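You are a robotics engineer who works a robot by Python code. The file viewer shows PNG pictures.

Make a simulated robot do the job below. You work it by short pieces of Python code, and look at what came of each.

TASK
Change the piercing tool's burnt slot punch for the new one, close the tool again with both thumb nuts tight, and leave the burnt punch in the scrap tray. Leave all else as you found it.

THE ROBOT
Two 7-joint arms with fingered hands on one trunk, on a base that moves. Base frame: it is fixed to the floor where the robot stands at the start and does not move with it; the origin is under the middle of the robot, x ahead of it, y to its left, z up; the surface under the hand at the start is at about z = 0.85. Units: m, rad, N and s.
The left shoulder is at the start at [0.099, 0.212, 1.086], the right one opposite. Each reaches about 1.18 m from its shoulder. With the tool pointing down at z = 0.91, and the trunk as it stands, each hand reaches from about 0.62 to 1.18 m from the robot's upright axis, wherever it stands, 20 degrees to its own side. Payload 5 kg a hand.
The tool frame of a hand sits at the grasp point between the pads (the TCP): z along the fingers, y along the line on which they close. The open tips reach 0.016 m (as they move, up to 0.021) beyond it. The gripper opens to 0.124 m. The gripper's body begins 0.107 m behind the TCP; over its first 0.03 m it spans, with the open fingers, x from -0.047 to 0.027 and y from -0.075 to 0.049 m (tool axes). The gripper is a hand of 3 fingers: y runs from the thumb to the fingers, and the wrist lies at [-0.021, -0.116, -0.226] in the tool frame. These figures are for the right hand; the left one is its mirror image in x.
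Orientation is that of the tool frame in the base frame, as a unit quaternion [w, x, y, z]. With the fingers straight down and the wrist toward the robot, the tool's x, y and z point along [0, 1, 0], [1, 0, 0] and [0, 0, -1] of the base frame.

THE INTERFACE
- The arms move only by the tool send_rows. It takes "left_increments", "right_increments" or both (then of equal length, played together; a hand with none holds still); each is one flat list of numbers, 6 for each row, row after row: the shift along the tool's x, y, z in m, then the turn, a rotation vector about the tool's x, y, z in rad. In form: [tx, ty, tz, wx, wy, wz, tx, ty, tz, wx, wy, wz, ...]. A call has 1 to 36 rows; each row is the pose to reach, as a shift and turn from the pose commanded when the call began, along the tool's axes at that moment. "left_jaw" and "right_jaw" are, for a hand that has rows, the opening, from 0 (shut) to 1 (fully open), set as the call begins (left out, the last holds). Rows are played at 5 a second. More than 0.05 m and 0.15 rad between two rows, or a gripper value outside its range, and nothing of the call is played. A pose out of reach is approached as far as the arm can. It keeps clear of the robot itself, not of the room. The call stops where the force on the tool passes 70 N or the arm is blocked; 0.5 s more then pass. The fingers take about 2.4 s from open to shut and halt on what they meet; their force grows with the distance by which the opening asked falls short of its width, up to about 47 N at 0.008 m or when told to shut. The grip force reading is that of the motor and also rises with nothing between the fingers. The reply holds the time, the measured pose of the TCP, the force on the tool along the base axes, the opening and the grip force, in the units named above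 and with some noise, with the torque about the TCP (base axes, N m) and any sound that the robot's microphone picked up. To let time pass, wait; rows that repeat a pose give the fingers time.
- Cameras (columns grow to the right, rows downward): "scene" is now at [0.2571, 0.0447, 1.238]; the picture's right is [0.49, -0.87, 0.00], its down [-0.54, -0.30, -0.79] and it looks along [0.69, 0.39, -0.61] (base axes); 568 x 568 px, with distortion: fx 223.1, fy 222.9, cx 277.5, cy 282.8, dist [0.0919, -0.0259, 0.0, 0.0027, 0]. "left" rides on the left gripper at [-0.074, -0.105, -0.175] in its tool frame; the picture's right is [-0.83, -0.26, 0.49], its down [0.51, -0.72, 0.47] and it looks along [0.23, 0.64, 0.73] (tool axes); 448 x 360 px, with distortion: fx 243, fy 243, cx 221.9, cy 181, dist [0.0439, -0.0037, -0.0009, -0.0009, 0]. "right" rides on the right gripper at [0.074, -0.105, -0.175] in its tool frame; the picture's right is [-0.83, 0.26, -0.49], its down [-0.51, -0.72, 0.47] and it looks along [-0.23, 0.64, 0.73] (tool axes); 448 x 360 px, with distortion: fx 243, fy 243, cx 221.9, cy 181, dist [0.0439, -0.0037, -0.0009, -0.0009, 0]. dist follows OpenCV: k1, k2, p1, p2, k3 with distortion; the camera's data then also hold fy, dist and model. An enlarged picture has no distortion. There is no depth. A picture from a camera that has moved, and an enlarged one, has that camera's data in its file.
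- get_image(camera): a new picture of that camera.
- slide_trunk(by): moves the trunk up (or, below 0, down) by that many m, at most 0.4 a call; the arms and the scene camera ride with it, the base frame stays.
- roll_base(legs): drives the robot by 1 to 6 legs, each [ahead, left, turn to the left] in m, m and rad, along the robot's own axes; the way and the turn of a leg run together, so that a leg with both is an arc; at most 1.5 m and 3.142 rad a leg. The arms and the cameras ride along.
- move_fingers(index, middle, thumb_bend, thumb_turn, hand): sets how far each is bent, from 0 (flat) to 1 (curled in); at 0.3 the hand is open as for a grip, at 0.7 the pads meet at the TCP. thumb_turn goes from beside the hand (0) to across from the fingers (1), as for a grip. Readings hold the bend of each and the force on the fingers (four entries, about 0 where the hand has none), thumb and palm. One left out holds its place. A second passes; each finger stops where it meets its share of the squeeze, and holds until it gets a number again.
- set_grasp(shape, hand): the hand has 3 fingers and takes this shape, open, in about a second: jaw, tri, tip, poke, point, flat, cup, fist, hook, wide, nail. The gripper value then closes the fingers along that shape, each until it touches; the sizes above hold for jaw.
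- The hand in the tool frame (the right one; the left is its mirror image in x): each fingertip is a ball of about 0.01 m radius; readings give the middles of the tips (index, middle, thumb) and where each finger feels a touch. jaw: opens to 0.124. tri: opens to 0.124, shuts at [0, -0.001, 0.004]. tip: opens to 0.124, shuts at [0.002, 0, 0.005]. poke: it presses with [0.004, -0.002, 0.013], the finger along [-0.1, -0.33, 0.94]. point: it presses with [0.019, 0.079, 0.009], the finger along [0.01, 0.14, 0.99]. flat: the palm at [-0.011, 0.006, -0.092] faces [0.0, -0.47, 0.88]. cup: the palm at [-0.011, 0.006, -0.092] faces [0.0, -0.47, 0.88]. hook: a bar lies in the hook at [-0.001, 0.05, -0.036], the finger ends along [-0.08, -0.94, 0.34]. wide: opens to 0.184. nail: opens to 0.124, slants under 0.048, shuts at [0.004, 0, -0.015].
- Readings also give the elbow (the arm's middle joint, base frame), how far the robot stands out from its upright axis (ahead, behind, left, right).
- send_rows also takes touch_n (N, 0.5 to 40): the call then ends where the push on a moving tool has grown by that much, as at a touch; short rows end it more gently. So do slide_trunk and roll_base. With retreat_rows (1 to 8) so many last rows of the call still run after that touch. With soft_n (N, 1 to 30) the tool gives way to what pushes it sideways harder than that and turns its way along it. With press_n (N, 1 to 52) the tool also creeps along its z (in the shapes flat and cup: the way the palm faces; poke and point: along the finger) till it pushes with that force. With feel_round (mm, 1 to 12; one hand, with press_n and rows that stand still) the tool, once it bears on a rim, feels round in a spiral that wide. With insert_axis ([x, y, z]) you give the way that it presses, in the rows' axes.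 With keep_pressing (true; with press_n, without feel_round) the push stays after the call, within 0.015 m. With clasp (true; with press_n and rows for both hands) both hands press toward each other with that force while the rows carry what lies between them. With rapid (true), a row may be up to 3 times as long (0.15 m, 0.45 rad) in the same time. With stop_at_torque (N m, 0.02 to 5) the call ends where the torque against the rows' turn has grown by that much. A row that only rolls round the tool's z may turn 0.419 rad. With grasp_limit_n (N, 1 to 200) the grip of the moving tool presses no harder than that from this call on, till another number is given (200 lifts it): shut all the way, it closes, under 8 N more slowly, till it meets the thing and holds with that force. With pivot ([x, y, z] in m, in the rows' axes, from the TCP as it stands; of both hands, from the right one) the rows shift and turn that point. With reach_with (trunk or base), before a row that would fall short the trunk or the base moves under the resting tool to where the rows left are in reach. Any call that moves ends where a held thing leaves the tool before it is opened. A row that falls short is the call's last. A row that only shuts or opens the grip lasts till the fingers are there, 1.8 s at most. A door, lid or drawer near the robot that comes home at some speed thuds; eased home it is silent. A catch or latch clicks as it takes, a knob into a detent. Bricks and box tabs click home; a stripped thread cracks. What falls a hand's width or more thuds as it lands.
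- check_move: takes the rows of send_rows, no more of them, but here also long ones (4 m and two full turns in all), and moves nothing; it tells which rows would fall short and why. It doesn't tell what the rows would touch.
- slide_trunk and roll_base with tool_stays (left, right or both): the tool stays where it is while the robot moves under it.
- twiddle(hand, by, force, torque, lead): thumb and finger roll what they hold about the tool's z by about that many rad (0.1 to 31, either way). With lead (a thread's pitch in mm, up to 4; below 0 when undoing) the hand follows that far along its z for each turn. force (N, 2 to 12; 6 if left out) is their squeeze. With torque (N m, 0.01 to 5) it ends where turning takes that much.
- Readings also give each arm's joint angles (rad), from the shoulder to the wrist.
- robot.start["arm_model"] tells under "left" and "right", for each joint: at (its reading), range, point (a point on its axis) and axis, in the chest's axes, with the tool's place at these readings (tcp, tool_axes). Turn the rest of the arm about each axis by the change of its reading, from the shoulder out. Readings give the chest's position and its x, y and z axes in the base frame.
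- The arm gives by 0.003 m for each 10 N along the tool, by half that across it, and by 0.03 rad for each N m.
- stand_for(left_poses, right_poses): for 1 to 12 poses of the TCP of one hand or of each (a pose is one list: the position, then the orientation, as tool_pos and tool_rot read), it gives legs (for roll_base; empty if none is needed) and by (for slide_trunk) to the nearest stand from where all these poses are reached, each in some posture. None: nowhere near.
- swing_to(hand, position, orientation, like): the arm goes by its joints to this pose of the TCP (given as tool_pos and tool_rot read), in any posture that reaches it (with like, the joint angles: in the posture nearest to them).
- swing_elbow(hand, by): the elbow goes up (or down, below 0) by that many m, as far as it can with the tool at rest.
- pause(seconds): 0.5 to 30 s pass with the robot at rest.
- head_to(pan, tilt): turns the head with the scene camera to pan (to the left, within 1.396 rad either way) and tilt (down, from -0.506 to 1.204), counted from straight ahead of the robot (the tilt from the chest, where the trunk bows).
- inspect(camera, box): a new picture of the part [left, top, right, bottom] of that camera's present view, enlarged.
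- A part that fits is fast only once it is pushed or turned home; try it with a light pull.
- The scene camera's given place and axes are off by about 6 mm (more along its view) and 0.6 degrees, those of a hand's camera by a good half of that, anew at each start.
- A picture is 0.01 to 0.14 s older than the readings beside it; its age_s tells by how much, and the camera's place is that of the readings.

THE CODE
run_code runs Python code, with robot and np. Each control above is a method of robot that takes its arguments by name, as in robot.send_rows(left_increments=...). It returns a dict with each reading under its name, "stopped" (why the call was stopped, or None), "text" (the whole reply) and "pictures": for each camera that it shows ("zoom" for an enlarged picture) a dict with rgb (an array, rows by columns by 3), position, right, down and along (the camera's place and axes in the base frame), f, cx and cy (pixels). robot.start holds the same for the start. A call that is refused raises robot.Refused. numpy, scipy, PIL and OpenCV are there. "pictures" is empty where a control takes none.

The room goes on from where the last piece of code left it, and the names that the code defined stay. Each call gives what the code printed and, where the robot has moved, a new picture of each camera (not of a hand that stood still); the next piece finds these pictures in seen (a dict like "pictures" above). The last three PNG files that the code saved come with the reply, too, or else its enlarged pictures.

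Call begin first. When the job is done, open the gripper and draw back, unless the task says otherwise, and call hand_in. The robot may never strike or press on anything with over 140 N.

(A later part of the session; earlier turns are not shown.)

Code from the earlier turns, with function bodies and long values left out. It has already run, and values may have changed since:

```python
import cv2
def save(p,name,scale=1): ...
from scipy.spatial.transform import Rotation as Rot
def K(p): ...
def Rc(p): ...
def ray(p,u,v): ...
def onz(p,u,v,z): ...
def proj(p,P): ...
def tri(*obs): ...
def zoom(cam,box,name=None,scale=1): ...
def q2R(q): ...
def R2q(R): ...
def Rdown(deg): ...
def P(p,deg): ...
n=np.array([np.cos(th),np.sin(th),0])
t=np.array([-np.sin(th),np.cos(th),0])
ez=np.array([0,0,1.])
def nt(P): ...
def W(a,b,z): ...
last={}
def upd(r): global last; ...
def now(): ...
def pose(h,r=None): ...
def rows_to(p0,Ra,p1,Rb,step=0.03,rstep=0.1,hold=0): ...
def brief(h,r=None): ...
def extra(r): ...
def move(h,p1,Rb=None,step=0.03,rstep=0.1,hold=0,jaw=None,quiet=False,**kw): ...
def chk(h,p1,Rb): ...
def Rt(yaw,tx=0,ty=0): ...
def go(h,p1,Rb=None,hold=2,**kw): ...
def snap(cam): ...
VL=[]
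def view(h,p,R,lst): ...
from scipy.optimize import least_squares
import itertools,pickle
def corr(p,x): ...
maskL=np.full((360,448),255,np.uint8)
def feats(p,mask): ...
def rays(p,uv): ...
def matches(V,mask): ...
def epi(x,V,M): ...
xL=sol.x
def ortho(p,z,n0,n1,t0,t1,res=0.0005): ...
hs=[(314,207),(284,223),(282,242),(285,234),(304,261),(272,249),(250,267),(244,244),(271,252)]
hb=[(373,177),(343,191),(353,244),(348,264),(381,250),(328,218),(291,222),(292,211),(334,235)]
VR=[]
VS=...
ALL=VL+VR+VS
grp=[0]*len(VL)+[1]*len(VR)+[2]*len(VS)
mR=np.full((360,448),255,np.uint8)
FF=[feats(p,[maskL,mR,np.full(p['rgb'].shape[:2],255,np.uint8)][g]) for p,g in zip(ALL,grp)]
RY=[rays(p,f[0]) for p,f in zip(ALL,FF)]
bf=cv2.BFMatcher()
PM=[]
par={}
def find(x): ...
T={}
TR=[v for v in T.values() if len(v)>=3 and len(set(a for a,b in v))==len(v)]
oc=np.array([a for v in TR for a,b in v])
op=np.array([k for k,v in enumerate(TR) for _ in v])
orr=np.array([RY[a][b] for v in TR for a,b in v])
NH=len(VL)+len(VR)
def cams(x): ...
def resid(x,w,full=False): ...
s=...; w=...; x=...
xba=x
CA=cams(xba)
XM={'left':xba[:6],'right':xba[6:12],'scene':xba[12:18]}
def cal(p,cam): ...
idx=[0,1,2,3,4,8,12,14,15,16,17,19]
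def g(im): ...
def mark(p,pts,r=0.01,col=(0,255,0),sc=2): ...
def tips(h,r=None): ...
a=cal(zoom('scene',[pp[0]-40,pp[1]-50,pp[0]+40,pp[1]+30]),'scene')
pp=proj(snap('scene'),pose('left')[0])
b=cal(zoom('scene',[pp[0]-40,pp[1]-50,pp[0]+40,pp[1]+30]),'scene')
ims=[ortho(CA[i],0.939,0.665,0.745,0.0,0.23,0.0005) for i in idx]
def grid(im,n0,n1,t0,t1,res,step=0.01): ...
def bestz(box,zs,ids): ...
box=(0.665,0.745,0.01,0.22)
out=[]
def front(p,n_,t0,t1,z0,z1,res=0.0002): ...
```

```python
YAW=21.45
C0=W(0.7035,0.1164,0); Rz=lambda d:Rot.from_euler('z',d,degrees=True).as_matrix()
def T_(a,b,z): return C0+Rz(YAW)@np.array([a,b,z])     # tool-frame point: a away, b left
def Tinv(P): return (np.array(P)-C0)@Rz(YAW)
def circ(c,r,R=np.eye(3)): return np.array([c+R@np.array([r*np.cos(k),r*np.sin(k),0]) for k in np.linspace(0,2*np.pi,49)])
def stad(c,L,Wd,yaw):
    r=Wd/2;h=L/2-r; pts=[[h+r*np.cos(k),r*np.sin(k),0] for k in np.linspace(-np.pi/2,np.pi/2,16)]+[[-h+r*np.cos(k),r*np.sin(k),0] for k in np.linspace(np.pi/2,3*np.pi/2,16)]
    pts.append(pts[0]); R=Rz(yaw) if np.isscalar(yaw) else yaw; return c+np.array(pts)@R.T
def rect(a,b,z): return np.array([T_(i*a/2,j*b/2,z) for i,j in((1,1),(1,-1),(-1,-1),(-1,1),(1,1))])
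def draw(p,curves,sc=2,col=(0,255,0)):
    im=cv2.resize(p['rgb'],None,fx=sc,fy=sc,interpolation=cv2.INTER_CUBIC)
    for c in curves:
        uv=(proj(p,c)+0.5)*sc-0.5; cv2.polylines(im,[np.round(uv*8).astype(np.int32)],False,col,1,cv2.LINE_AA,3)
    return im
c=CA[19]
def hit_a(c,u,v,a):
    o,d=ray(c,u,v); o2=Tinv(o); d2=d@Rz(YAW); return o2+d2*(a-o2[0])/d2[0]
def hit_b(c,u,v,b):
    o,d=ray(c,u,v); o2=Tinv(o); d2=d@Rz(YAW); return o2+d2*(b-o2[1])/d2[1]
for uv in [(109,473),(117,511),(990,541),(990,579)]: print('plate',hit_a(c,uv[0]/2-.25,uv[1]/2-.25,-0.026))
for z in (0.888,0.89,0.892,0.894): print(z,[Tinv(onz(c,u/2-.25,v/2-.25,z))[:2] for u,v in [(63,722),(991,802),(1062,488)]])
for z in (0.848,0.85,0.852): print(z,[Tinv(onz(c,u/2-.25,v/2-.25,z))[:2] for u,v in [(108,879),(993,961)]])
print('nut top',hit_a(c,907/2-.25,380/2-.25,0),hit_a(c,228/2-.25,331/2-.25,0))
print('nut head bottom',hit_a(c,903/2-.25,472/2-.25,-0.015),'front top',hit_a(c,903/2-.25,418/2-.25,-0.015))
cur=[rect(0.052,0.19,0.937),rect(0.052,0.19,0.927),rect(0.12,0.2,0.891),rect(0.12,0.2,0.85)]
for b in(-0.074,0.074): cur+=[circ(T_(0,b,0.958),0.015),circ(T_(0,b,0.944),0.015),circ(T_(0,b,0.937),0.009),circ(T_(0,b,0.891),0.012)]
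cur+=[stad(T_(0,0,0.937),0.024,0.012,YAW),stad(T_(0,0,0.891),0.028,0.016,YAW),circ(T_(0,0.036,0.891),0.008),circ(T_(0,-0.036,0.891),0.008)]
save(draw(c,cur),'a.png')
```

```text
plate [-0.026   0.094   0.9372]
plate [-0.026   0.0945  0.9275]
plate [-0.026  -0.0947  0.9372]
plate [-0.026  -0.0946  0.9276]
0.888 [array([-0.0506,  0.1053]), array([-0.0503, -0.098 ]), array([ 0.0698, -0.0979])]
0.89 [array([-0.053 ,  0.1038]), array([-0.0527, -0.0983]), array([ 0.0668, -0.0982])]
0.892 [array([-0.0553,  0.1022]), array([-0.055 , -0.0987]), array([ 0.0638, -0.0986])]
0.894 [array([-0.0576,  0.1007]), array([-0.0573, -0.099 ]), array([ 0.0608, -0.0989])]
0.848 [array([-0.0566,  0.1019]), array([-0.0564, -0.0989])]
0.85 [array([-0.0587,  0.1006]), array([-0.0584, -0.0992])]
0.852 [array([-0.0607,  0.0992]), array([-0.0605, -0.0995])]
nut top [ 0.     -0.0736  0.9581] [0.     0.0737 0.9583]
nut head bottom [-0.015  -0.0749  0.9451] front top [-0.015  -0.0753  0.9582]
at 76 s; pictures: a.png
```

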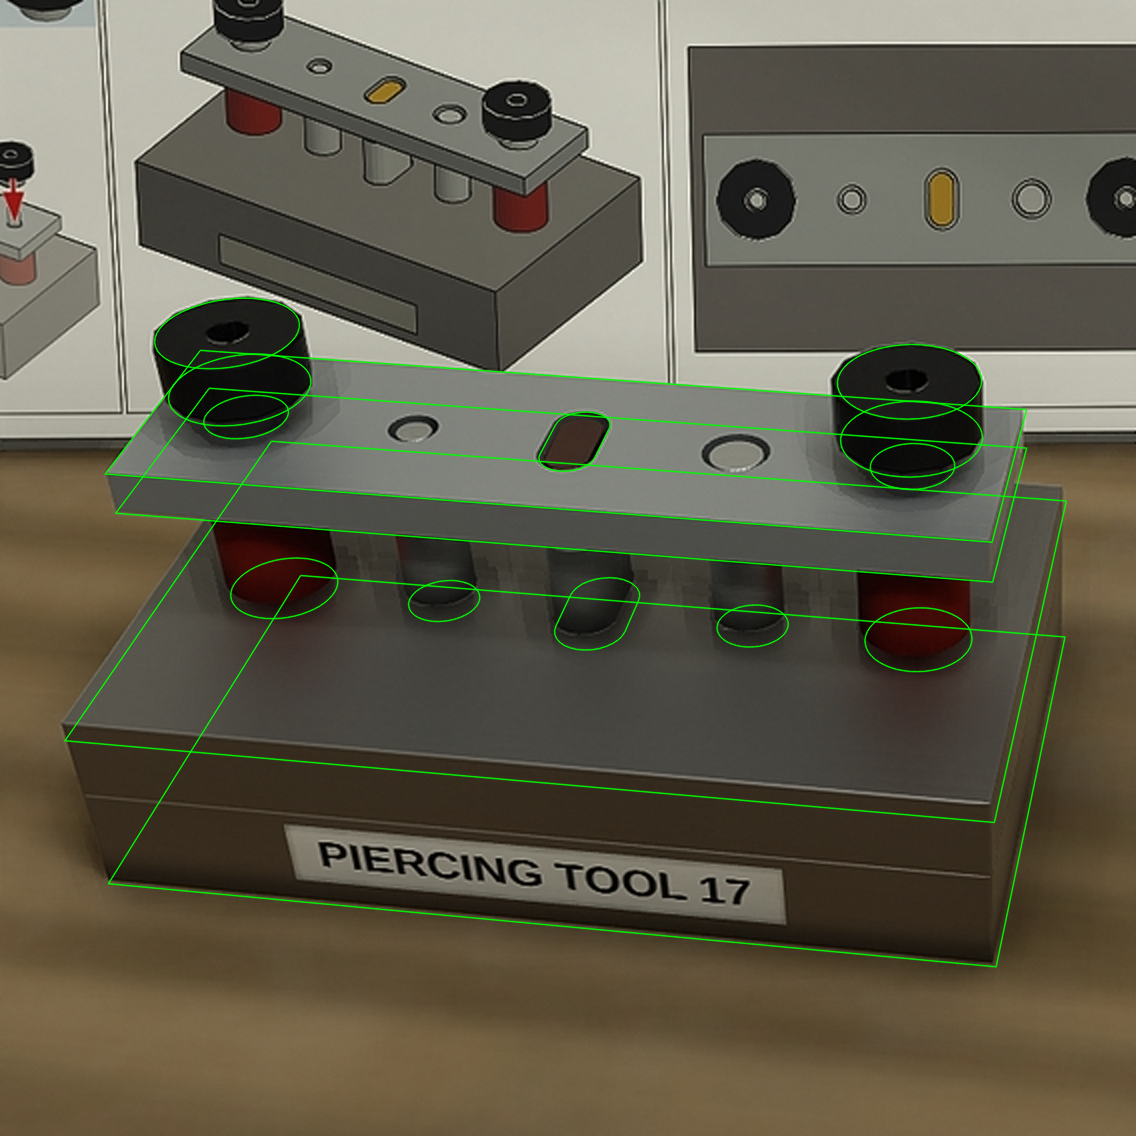

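```python
def settle(h,p1,Rb,nmax=3,tol=0.0004,rtol=0.004,**kw):
    for i in range(nmax):
        now(); p0,Ra=pose(h)
        if np.linalg.norm(p1-p0)<tol and np.linalg.norm(Rot.from_matrix(Ra.T@Rb).as_rotvec())<rtol: break
        r=move(h,p1,Rb,hold=2,quiet=True,**kw)
        if r['stopped']: print('STOP',r['stopped']); extra(r); break
    else: now()
    bT(h)
def bT(h,r=None):
    r=r or last; p,R=pose(h,r); A=Rz(YAW); F=np.array(r.get(h+'_mean force',r[h+'_ft_force']))@A; M=np.array(r[h+'_moment'])@A
    print(h,'abz',(Tinv(p)*1000).round(1),'yaw %.1f'%(np.degrees(np.arctan2(R[1,1],R[0,1]))-YAW),'tilt',np.round(np.degrees((R[:,2]@A)[:2]),2),'F',F.round(1),'M',M.round(2),'gap',r[h+'_finger_gap'],'ff',r[h+'_finger_force'],'stop',r['stopped'])
def tipsT(h): return (np.array([Tinv(x_) for x_ in tips(h)])*1000).round(1).tolist()
def jaw(h,j,rows=4,**kw):
    r=upd(robot.send_rows(**{h+'_increments':[0.0]*6*rows,h+'_jaw':j},**kw)); bT(h); print('   tips',tipsT(h),r[h+'_finger forces']); extra(r); return r
def look(cam,P,half,name=None,curves=None,sc=1):
    pp=proj(cal(snap(cam),cam),P); H,Wd=(568,568) if cam=='scene' else (360,448); hv=half*H/Wd
    x0=min(max(pp[0]-half,0),Wd-2*half); y0=min(max(pp[1]-hv,0),H-2*hv)
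    z=cal(zoom(cam,[x0,y0,x0+2*half,y0+2*hv]),cam)
    if name: save(draw(z,curves or [],sc),name)
    return z
upd(robot.set_grasp(shape='tri',hand='left'))
jaw('left',0.45,6)
settle('left',T_(-0.0015,0.074,1.0),Rdown(YAW))
print(nt(last['left_elbow']),last['left_joint angles'],tipsT('left'))
nutc=lambda b,z=0.958:[circ(T_(0,b,z),0.015),circ(T_(0,b,z),0.004)]
look('scene',T_(0,0.05,0.96),45,'a.png',nutc(0.074)); look('left',T_(0,0.074,0.96),70,'b.png',nutc(0.074),2)
```

```text
left abz [ -61.7  242.9 1047.7] yaw -0.7 tilt [-0.35 -0.1 ] F [-0.   0.  -0.1] M [-0.03 -0.02  0.  ] gap 0.0542 ff 0.1 stop None
   tips [[-25.1, 230.7, 1042.3], [-24.7, 255.4, 1042.2], [-100.3, 243.1, 1043.8]] [0.0, 0.1, 0.1, 0.0, 0.1, 0.1]
  > left joints allow a turn about the tool's z of: [2.094, -0.524]
left abz [  -0.9   75.3 1001. ] yaw 0.1 tilt [0. 0.] F [-0.2  0.1  0.1] M [-0.01 -0.03  0.01] gap 0.0542 ff 0.1 stop None
[0.3823 0.5934 1.1232] [0.237, 1.628, 0.742, 2.299, 1.255, -1.51, 1.117] [[35.9, 63.5, 995.8], [36.0, 88.2, 995.7], [-39.5, 74.9, 996.9]]
at 85 s; pictures: scene, left, a.png, b.png
```

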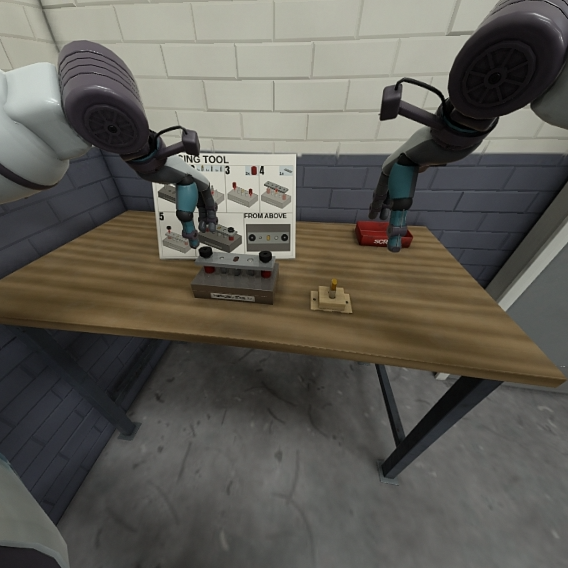

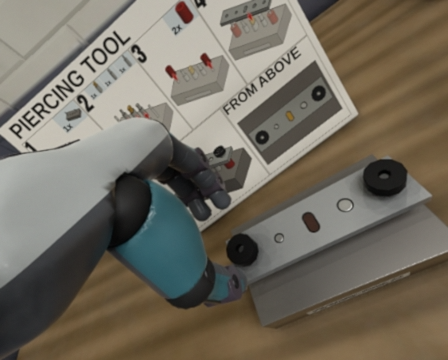

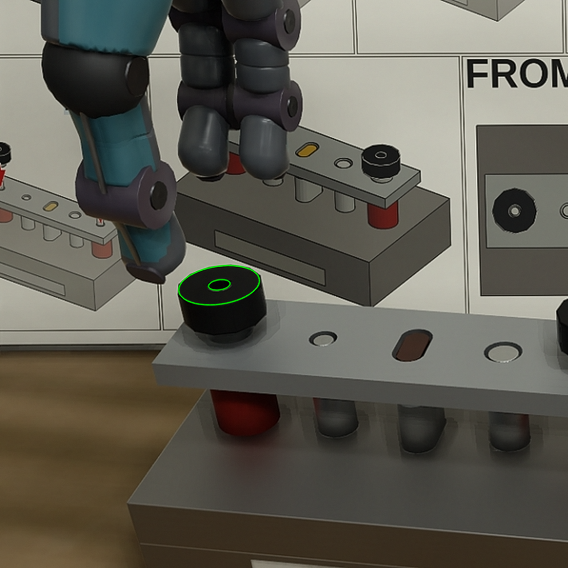

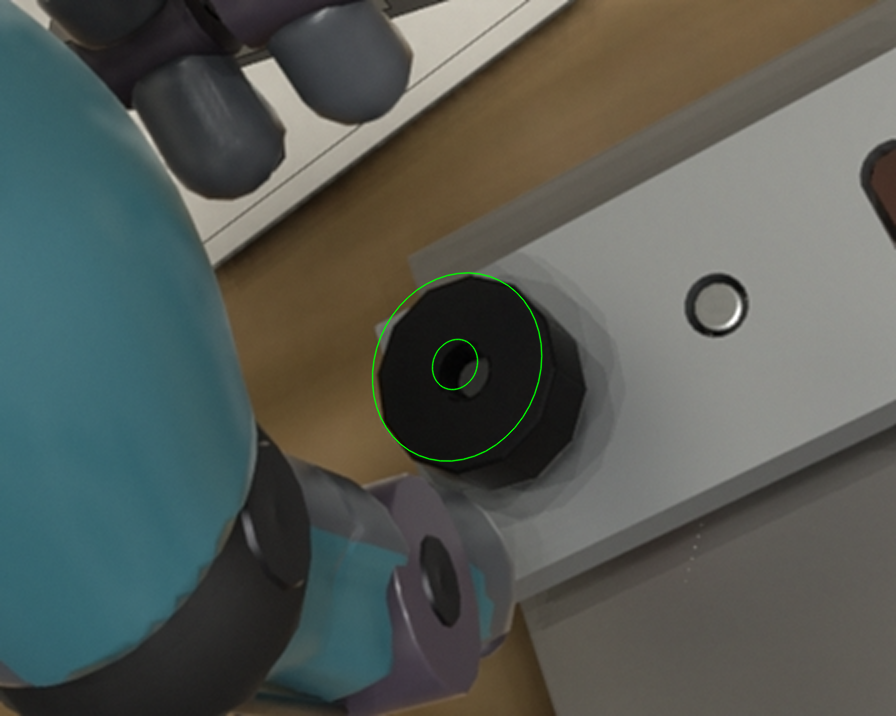

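```python
r=move('left',T_(-0.002,0.0735,0.957),Rdown(YAW),step=0.01,hold=2,touch_n=4,quiet=True); bT('left'); now(); bT('left')
r=jaw('left',0.0,8,grasp_limit_n=25); now(); bT('left'); print(r['text'])
look('scene',T_(0,0.05,0.96),45,'a.png'); look('left',T_(0,0.074,0.96),70,'b.png',nutc(0.074),2)
```

```text
left abz [ -1.8  73.  956.4] yaw 0.1 tilt [0. 0.] F [ 0.3  0.2 -0.3] M [0.01 0.01 0.04] gap 0.0542 ff 0.2 stop None
left abz [ -1.8  73.  956.4] yaw 0.1 tilt [0. 0.] F [-0.1 -0.1  0.2] M [ 0.02 -0.01  0.01] gap 0.0542 ff 0.1 stop None
left abz [ -1.6  73.  956. ] yaw 0.1 tilt [0.09 0.06] F [ 0.5 -0.3  0.2] M [ 0.03 -0.02  0.  ] gap 0.0204 ff 17.5 stop None
   tips [[17.3, 59.8, 951.1], [19.3, 85.2, 951.1], [-22.7, 72.9, 953.4]] [9.9, 15.7, 0.0, 0.1, 22.2, 0.1]
  > left joints allow a turn about the tool's z of: [4.014, -2.094]
left abz [ -1.5  73.  956.2] yaw 0.1 tilt [0.09 0.06] F [ 0.5 -0.8 -0.3] M [ 0.03 -0.02 -0.06] gap 0.0197 ff 17.7 stop None
time_s: 91.6
left_tool_pos: [0.5869, 0.4281, 0.956]
left_tool_rot: [0.0, 0.563, 0.827, 0.001]
left_ft_force: [0.9, -0.9, -0.8]
left_mean force: [0.56, -0.13, 0.15]
left_moment: [0.04, -0.01, 0.0]
left_finger_gap: 0.0204
left_finger_force: 17.5
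left_shape: tri
left_bend: [0.64, 0.62, 0.63, 1.0]
left_finger forces: [9.9, 15.7, 0.0, 0.1, 22.2, 0.1]
left_fingertips: [[-0.0132, 0.0189, 0.0049], [0.0122, 0.0209, 0.0049], [0.0, -0.0211, 0.0026]]
left_touch: [[-0.007, 0.015, 0.0046], [0.0096, 0.0158, 0.0051], [0.0012, -0.0143, 0.0043]]
left_joint angles: [0.195, 1.599, 0.686, 2.332, 1.169, -1.463, 1.15]
left_elbow: [0.1404, 0.6904, 1.1027]
right_tool_pos: [0.7253, 0.0643, 1.039]
right_tool_rot: [0.0, 0.565, 0.825, 0.0]
right_ft_force: [-0.6, -1.2, -0.6]
right_mean force: [-0.05, 0.05, 0.22]
right_moment: [0.0, -0.02, -0.04]
right_finger_gap: 0.1237
right_finger_force: 0.1
right_shape: jaw
right_bend: [0.3, 0.3, 0.3, 0.97]
right_finger forces: [0.0, 0.0, 0.1, 0.1, 0.0, 0.1]
right_fingertips: [[0.0087, 0.0704, 0.0039], [-0.0157, 0.0719, 0.0054], [-0.0008, -0.0718, 0.0018]]
right_joint angles: [2.358, 0.513, -1.356, 1.895, 1.241, -1.463, 1.019]
right_elbow: [0.5244, -0.4154, 1.1572]
left joints allow a turn about the tool's z of: [4.014, -2.094]
trunk travel left (down, up): [-0.275, 0.288]
robot x, y, heading: [0.0003, 0.0009, -0.0]
stands out: [0.824, 0.297, 0.772, 0.496]
chest position: [0.0836, 0.0014, 1.0947]
chest axes: [[0.8059, 0.0, -0.592], [0.0, 1.0, 0.0], [0.592, 0.0, 0.8059]]
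head pan, tilt: [0.497, 0.665]
at 92 s; pictures: scene, left, a.png, b.png
```

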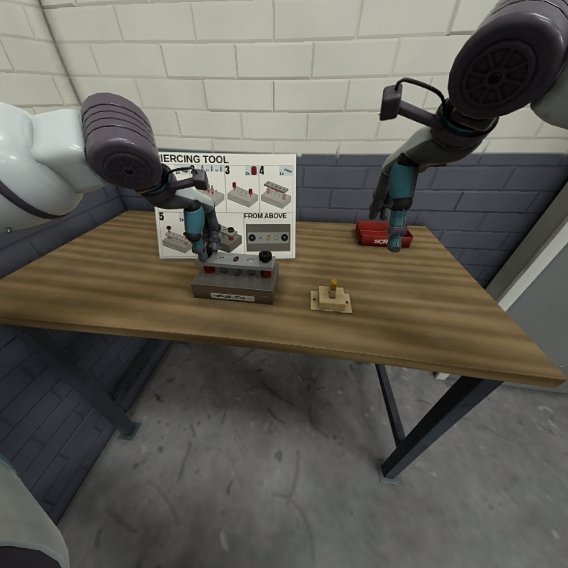

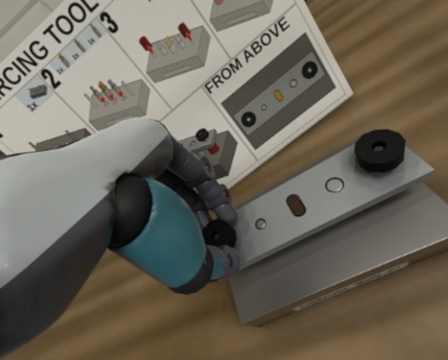

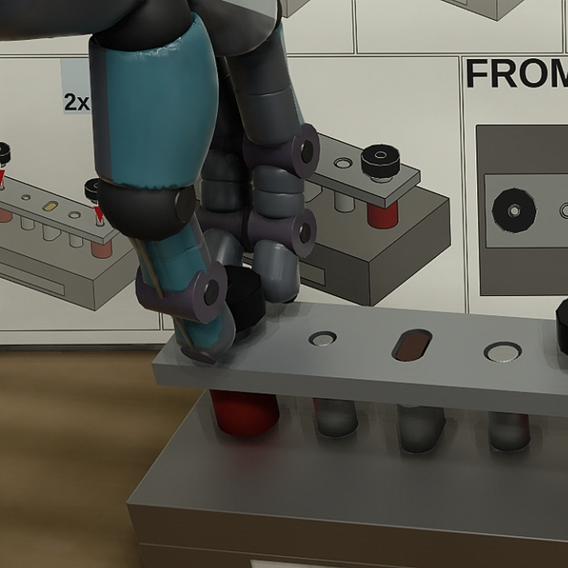

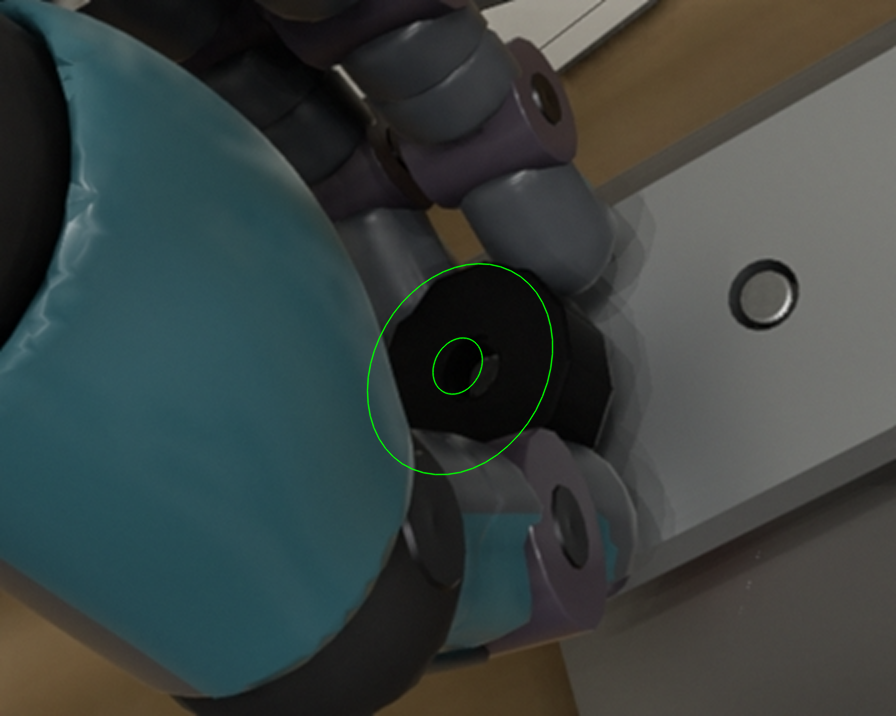

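```python
z0=look('scene',T_(0,0.074,0.95),22); save(mark(z0,tips('left'),sc=1),'a.png')
for i in range(10):
    r=upd(robot.send_rows(left_increments=[0,0,0,0,0,-0.03]*2,pivot=[0.001,0.002,0])); bT('left'); extra(r) if r['stopped'] or 'sound' in r['text'] or 'hear' in r['text'] else None
look('left',T_(0,0.074,0.96),70,'b.png',nutc(0.074),2)
```

```text
left abz [ -1.4  72.7 955.9] yaw 1.8 tilt [ 0.32 -0.06] F [ 1.4 -4.5 -0.5] M [-0.04 -0.03 -0.09] gap 0.0202 ff 24.9 stop None
left abz [ -1.6  71.1 955.7] yaw 3.3 tilt [0.41 0.02] F [ 1.1 -3.4 -0.2] M [-0.   -0.03 -0.1 ] gap 0.0189 ff 24.3 stop None
left abz [ -1.2  70.9 955.7] yaw 5.1 tilt [ 0.23 -0.11] F [-0.4 -3.2  0.6] M [ 0.03 -0.04 -0.06] gap 0.019 ff 24.8 stop None
left abz [ -2.   71.5 955.9] yaw 6.7 tilt [ 0.32 -0.04] F [-0.2 -3.3  1.4] M [ 0.01 -0.   -0.1 ] gap 0.019 ff 25.3 stop None
left abz [ -1.8  71.4 955.9] yaw 8.5 tilt [ 0.32 -0.04] F [-1.2 -3.2  0.7] M [ 0.05 -0.03 -0.13] gap 0.019 ff 24.9 stop None
left abz [ -1.7  71.3 955.9] yaw 10.2 tilt [0.41 0.04] F [-1.8 -2.2  0.2] M [-0.01  0.04 -0.08] gap 0.019 ff 25.3 stop None
left abz [ -1.7  71.3 955.9] yaw 12.0 tilt [0.41 0.05] F [ 1.4 -2.9  0.9] M [ 0.02 -0.02 -0.07] gap 0.0189 ff 24.8 stop None
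left abz [ -1.6  71.  956.1] yaw 13.5 tilt [0.33 0.14] F [ 0.9 -2.1 -0.2] M [ 0.05 -0.04 -0.11] gap 0.0189 ff 24.9 stop None
left abz [ -0.5  69.5 957. ] yaw 15.4 tilt [0.57 0.05] F [ 1.5 -4.3 -0.3] M [ 0.02  0.01 -0.01] gap 0.0187 ff 24.4 stop None
left abz [  0.3  70.5 957.1] yaw 17.2 tilt [ 0.32 -0.17] F [ 0.  -4.5  0.7] M [ 0.02 -0.03 -0.05] gap 0.0186 ff 25.3 stop None
at 99 s; pictures: scene, left, a.png, b.png
```

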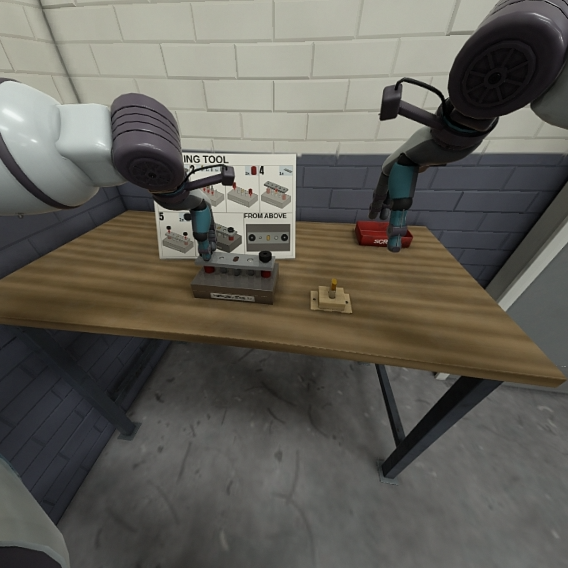

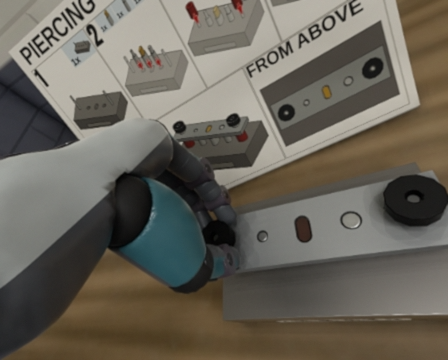

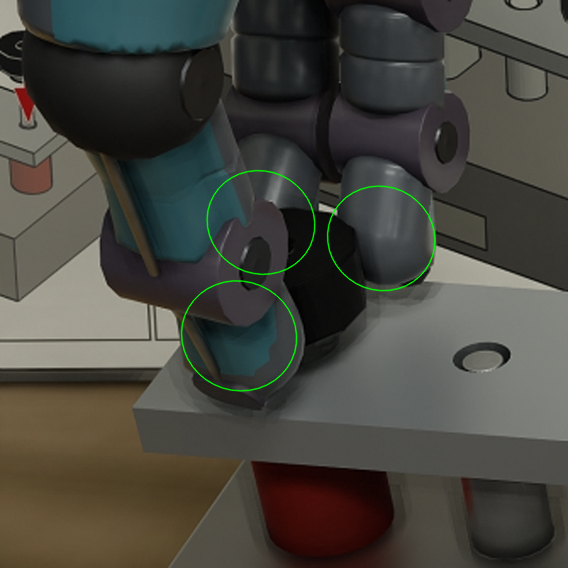

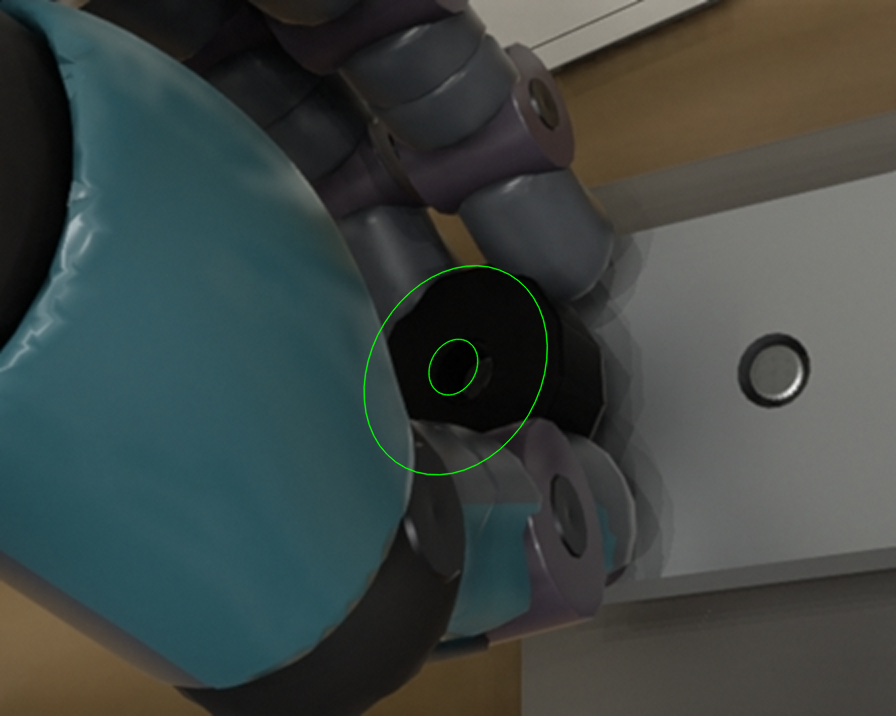

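```python
now(); bT('left'); print(last['left_fingertips'],last.get('left_touch'))
jaw('left',0.42,6)
r=move('left',T_(0,0.074,1.0),Rdown(YAW+10),step=0.01,hold=2,quiet=True); bT('left')
upd(robot.set_grasp(shape='tip',hand='left'))
jaw('left',0.38,8)
for i in range(3):
    now(); bT('left'); r=move('left',T_(0,0.0735,1.0),Rdown(YAW+10),hold=3,quiet=True); bT('left')
now(); bT('left'); print(tipsT('left'))
z0=look('scene',T_(0,0.074,0.97),30); save(mark(z0,tips('left'),sc=1),'a.png');look('left',T_(0,0.074,0.96),70,'b.png',nutc(0.074),2)
```

```text
left abz [  0.3  70.5 957.1] yaw 17.4 tilt [ 0.24 -0.09] F [ 1.  -4.7  0. ] M [ 0.01 -0.01 -0.07] gap 0.0186 ff 25.2 stop None
[[-0.0127, 0.0179, 0.0049], [0.0123, 0.0224, 0.0058], [-0.0014, -0.0208, 0.0038]] [[-0.007, 0.0133, 0.0049], [0.0094, 0.0148, 0.0048], [0.0018, -0.0125, 0.0041]]
left abz [  0.5  70.1 957.1] yaw 17.4 tilt [ 0.16 -0.01] F [ 0.  -0.2 -0.1] M [ 0.01 -0.02  0.04] gap 0.0494 ff 0.0 stop None
   tips [[37.6, 69.4, 952.6], [31.1, 92.2, 952.5], [-35.1, 59.7, 952.9]] [0.0, 0.1, 0.0, 0.0, 0.0, 0.1]
  > left joints allow a turn about the tool's z of: [4.363, -1.571]
left abz [ -1.4  76.  998.7] yaw 9.9 tilt [ 0.07 -0.09] F [-0.3 -0.5 -0.1] M [ 0.02  0.03 -0.01] gap 0.0494 ff 0.1 stop None
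left abz [ -1.4  75.9 998.7] yaw 10.0 tilt [ 0.07 -0.09] F [ 0.2 -0.   0. ] M [-0.02 -0.    0.01] gap 0.0486 ff 0.0 stop None
   tips [[31.1, 80.6, 994.6], [-7.5, 87.2, 1055.5], [-34.4, 69.6, 996.0]] [0.1, 0.1, 0.0, 0.0, 0.0, 0.0]
  > left joints allow a turn about the tool's z of: [4.189, -2.094]
left abz [ -1.5  75.9 998.7] yaw 10.0 tilt [ 0.07 -0.09] F [ 0.1  0.1 -0.2] M [-0.01  0.   -0.03] gap 0.0486 ff 0.1 stop None
left abz [  0.5  72.9 999.9] yaw 10.0 tilt [ 0.07 -0.09] F [ 0.2 -0.1  0.1] M [-0.02 -0.    0.01] gap 0.0486 ff 0.0 stop None
left abz [   0.6   72.7 1000. ] yaw 10.0 tilt [ 0.07 -0.09] F [ 0.2 -0.2 -0.2] M [0. 0. 0.] gap 0.0486 ff 0.0 stop None
left abz [  -0.2   73.8 1001.4] yaw 10.0 tilt [ 0.07 -0.09] F [0.  0.1 0. ] M [-0.02 -0.    0.02] gap 0.0486 ff 0.1 stop None
left abz [  -0.2   73.8 1001.4] yaw 9.9 tilt [ 0.07 -0.09] F [-0.   0.2  0. ] M [ 0.04 -0.01  0.05] gap 0.0486 ff 0.0 stop None
left abz [  1.   75.1 999.7] yaw 10.0 tilt [-0.19  0.59] F [ 0.2 -0.2  0.5] M [0.02 0.   0.  ] gap 0.0486 ff 0.1 stop None
left abz [  0.9  75.  999.8] yaw 10.0 tilt [-0.19  0.59] F [ 0.6  0.1 -0.3] M [ 0.04 -0.01 -0.01] gap 0.0486 ff 0.0 stop None
[[33.4, 79.7, 995.6], [-4.9, 85.6, 1056.7], [-32.1, 68.7, 997.1]]
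at 113 s; pictures: scene, left, a.png, b.png
```

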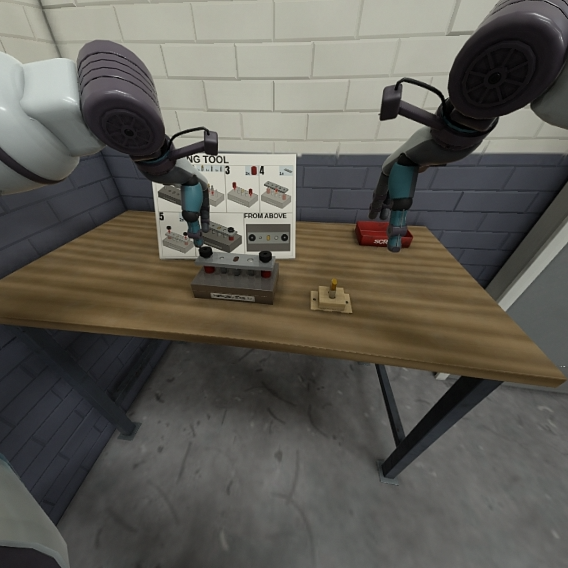

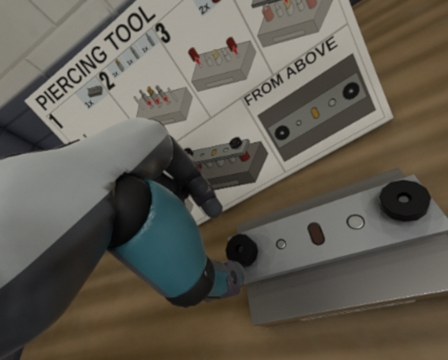

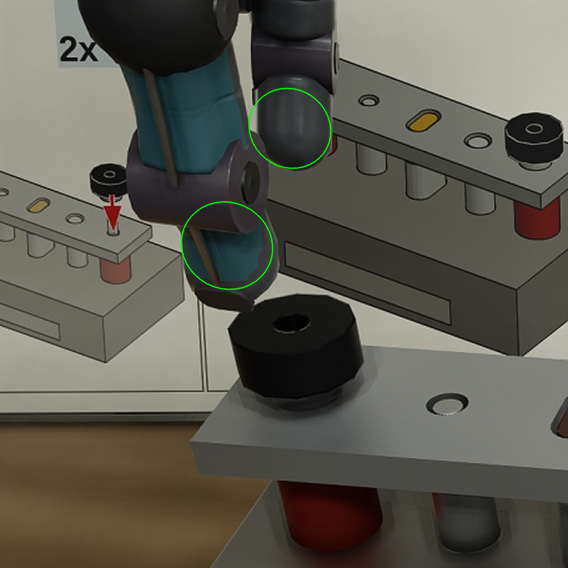

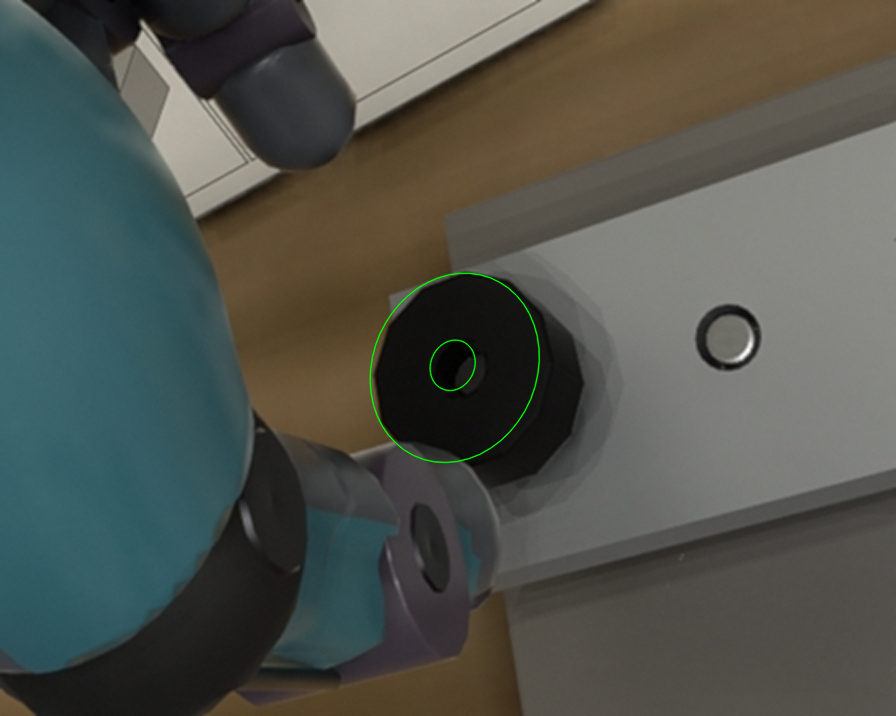

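```python
def settle(h,p1,Rb,nmax=8,tol=0.0007,rtol=0.007,verbose=False,**kw):
    for i in range(nmax):
        now(); p0,Ra=pose(h); dp=p1-p0; rv=Rot.from_matrix(Ra.T@Rb).as_rotvec()
        if verbose: bT(h)
        if np.linalg.norm(dp)<tol and np.linalg.norm(rv)<rtol: break
        gp=1 if np.linalg.norm(dp)>0.004 else 0.6; gr=1 if np.linalg.norm(rv)>0.02 else 0.5
        r=move(h,p0+gp*dp,Ra@Rot.from_rotvec(gr*rv).as_matrix(),hold=2,quiet=True,**kw)
        if r['stopped']: print('STOP',r['stopped']); extra(r); break
    else: now()
    print('[%d]'%i,end=' '); bT(h)
def extra(r):
    for l in r['text'].split('\n'):
        if not l.startswith(('left_','right_','time_s','trunk travel','robot x','stands out','chest ','head pan','left joints allow','right joints allow')): print('  >',l)
settle('left',T_(0,0.074,0.9575),Rdown(YAW+10),step=0.01,touch_n=4)
print(tipsT('left'))
r=upd(robot.twiddle(hand='left',by=-6.28,lead=-1.25,force=6)); bT('left'); print(r['text'])
z0=look('scene',T_(0,0.074,0.95),22,'a.png',nutc(0.074));look('left',T_(0,0.074,0.96),70,'b.png',nutc(0.074),2)
```

```text
[3] left abz [  0.2  74.3 957.1] yaw 9.7 tilt [0. 0.] F [ 0.3 -0.   0.1] M [-0.04 -0.01  0.02] gap 0.0486 ff 0.0 stop None
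[[32.7, 78.8, 953.0], [-5.8, 85.5, 1013.9], [-32.8, 68.1, 954.4]]
left abz [  0.5  75.2 959.5] yaw 9.7 tilt [-0.41 -0.77] F [ 0.1  0.  -0.1] M [-0.03  0.01  0.02] gap 0.0401 ff 0.1 stop None
time_s: 160.1
left_tool_pos: [0.588, 0.4309, 0.9595]
left_tool_rot: [0.003, 0.491, 0.871, -0.007]
left_ft_force: [-0.8, 0.1, 0.1]
left_mean force: [0.04, 0.05, -0.09]
left_moment: [-0.03, 0.0, 0.02]
left_finger_gap: 0.0401
left_finger_force: 0.1
left_shape: tip
left_bend: [0.56, 0.93, 0.57, 1.0]
left_finger forces: [0.0, 0.0, 0.0, 0.0, 0.0, 0.0]
left_fingertips: [[-0.001, 0.0295, 0.0047], [0.0127, -0.0039, -0.0567], [0.0011, -0.0309, 0.0032]]
left_joint angles: [0.508, 1.726, 0.319, 2.327, 1.194, -1.449, 1.37]
left_elbow: [0.1435, 0.6808, 1.1628]
right_tool_pos: [0.726, 0.0644, 1.0403]
right_tool_rot: [0.0, 0.565, 0.825, 0.0]
right_ft_force: [-0.3, 0.7, -0.3]
right_mean force: [-0.05, 0.14, 0.25]
right_moment: [-0.04, -0.03, 0.0]
right_finger_gap: 0.1237
right_finger_force: 0.0
right_shape: jaw
right_bend: [0.3, 0.3, 0.3, 0.97]
right_finger forces: [0.1, 0.0, 0.0, 0.1, 0.0, 0.1]
right_fingertips: [[0.0087, 0.0704, 0.0039], [-0.0157, 0.0719, 0.0054], [-0.0008, -0.0718, 0.0018]]
right_joint angles: [2.36, 0.513, -1.354, 1.895, 1.241, -1.464, 1.019]
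right_elbow: [0.5244, -0.4154, 1.1572]
trunk travel left (down, up): [-0.271, 0.292]
robot x, y, heading: [0.0003, 0.0009, -0.0]
stands out: [0.824, 0.298, 0.771, 0.496]
chest position: [0.0827, -0.0007, 1.0958]
chest axes: [[0.8056, 0.0, -0.5924], [0.0, 1.0, 0.0], [0.5924, 0.0, 0.8056]]
head pan, tilt: [0.497, 0.665]
fingers rolled: -6.283
strokes: 4
at 160 s; pictures: scene, left, a.png, b.png
```

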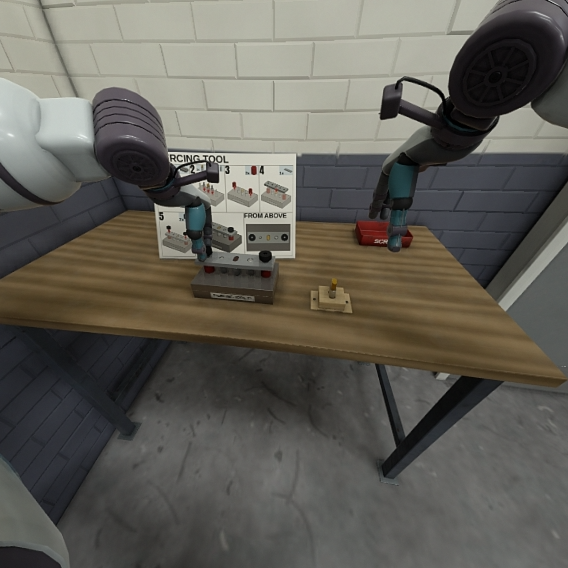

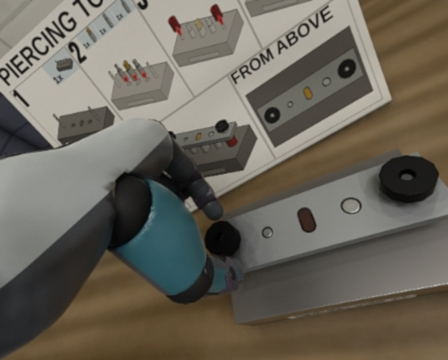

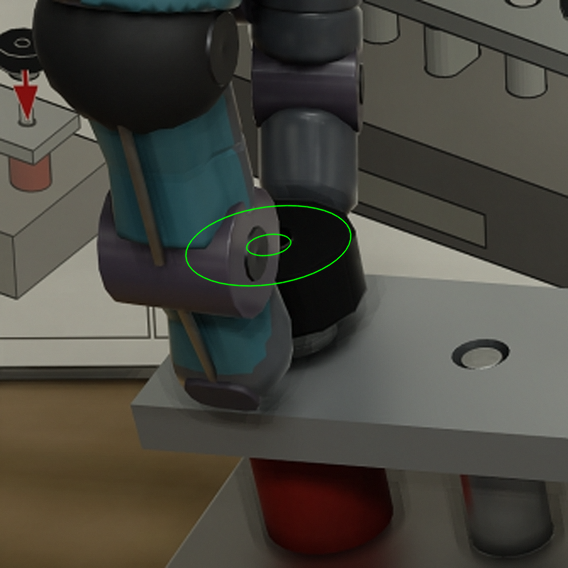

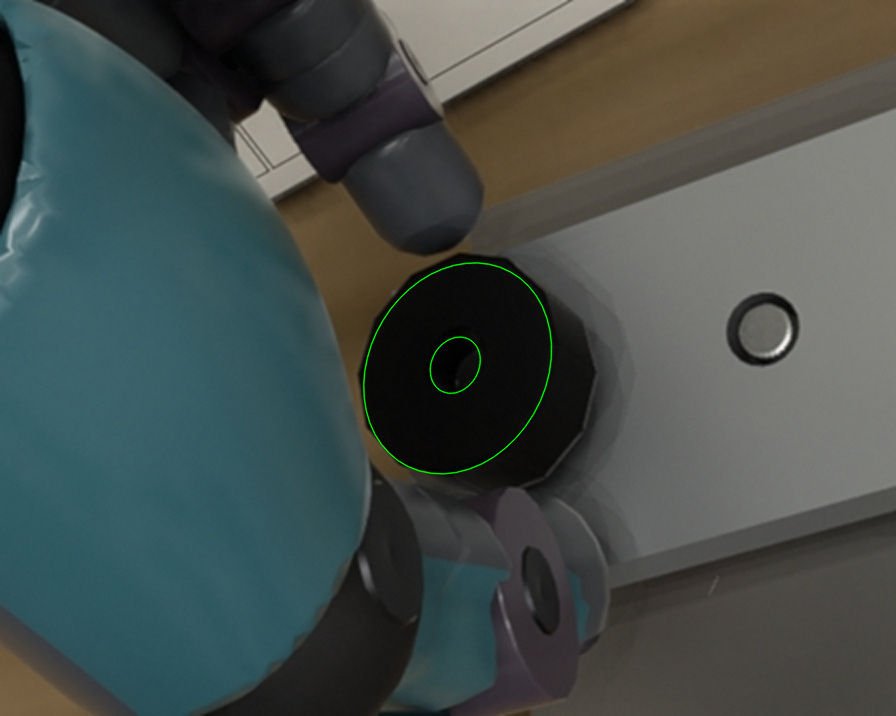

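```python
r=upd(robot.twiddle(hand='left',by=-12.56,lead=-1.25,force=6)); bT('left'); extra(r); print(tipsT('left'))
plate=[rect(0.052,0.19,0.937),circ(T_(0,0.036,0.937),0.0055),circ(T_(0,-0.036,0.937),0.0075)]
z0=look('scene',T_(0,0.074,0.95),22,'a.png',plate+nutc(0.074,0.962)+[circ(T_(0,0.074,0.949),0.015)],2);look('left',T_(0,0.074,0.96),70,'b.png',plate+nutc(0.074,0.962),2)
```

```text
left abz [  1.9  75.2 964.8] yaw 9.3 tilt [ 0.17 -1.48] F [ 0.1 -0.1 -0.2] M [ 0.01 -0.03  0.  ] gap 0.0378 ff 0.1 stop None
  > fingers rolled: -12.566
  > strokes: 6
[[31.1, 79.2, 959.7], [-4.0, 87.4, 1021.8], [-27.6, 70.6, 960.9]]
at 233 s; pictures: scene, left, a.png, b.png
```

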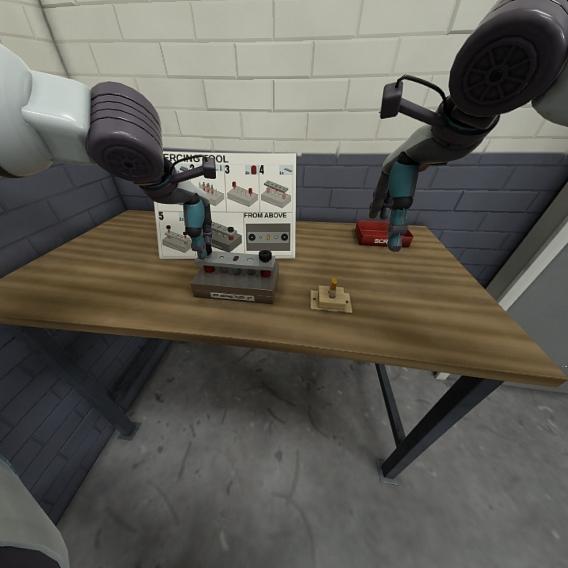

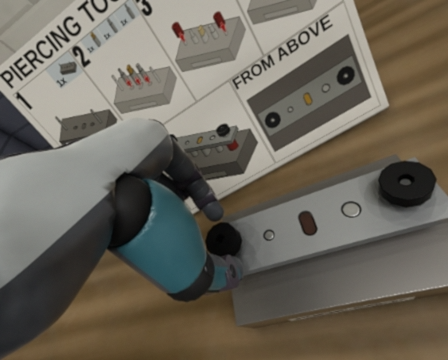

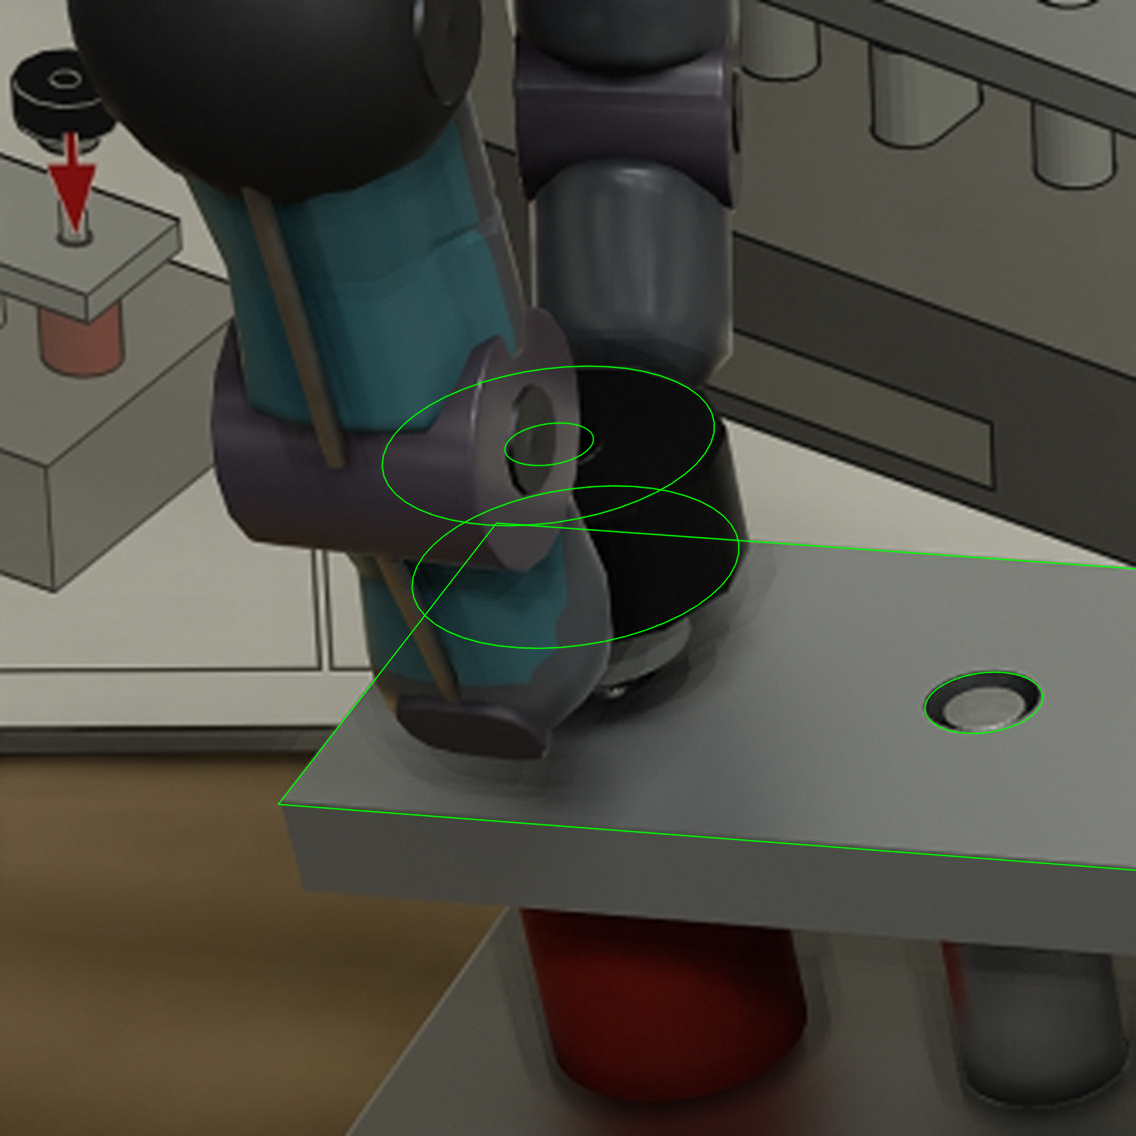

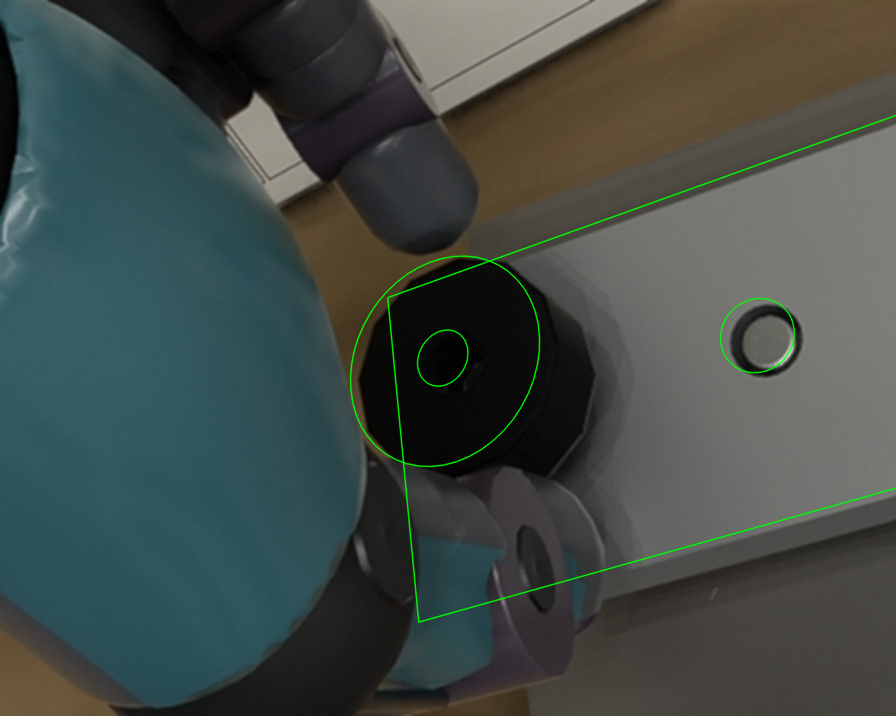

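```python
settle('left',T_(0,0.0735,0.961),Rdown(YAW+10),step=0.01,touch_n=4)
r=upd(robot.twiddle(hand='left',by=-12.56,lead=-1.25,force=6)); bT('left'); extra(r); print(tipsT('left'))
z0=look('scene',T_(0,0.074,0.95),22,'a.png',plate+nutc(0.074,0.9645)+[circ(T_(0,0.074,0.9515),0.015)],2);look('left',T_(0,0.074,0.96),70,'b.png',plate+nutc(0.074,0.9645),2)
```

```text
[6] left abz [  0.2  73.6 961.4] yaw 9.9 tilt [ 0.07 -0.09] F [ 0.1  0.  -0.4] M [0.   0.   0.01] gap 0.0378 ff 0.0 stop None
left abz [  1.7  77.  967.4] yaw 100.6 tilt [ 0.11 -0.01] F [ 0.3  0.7 -0.3] M [ 0.03 -0.01 -0.03] gap 0.0213 ff 5.9 stop it has come off its thread and is still held
  > fingers rolled: -7.854
  > strokes: 4
  > stopped: it has come off its thread and is still held
[[0.3, 97.2, 961.5], [-9.4, 71.8, 1038.2], [6.3, 51.2, 963.6]]
at 281 s; pictures: scene, left, a.png, b.png
```

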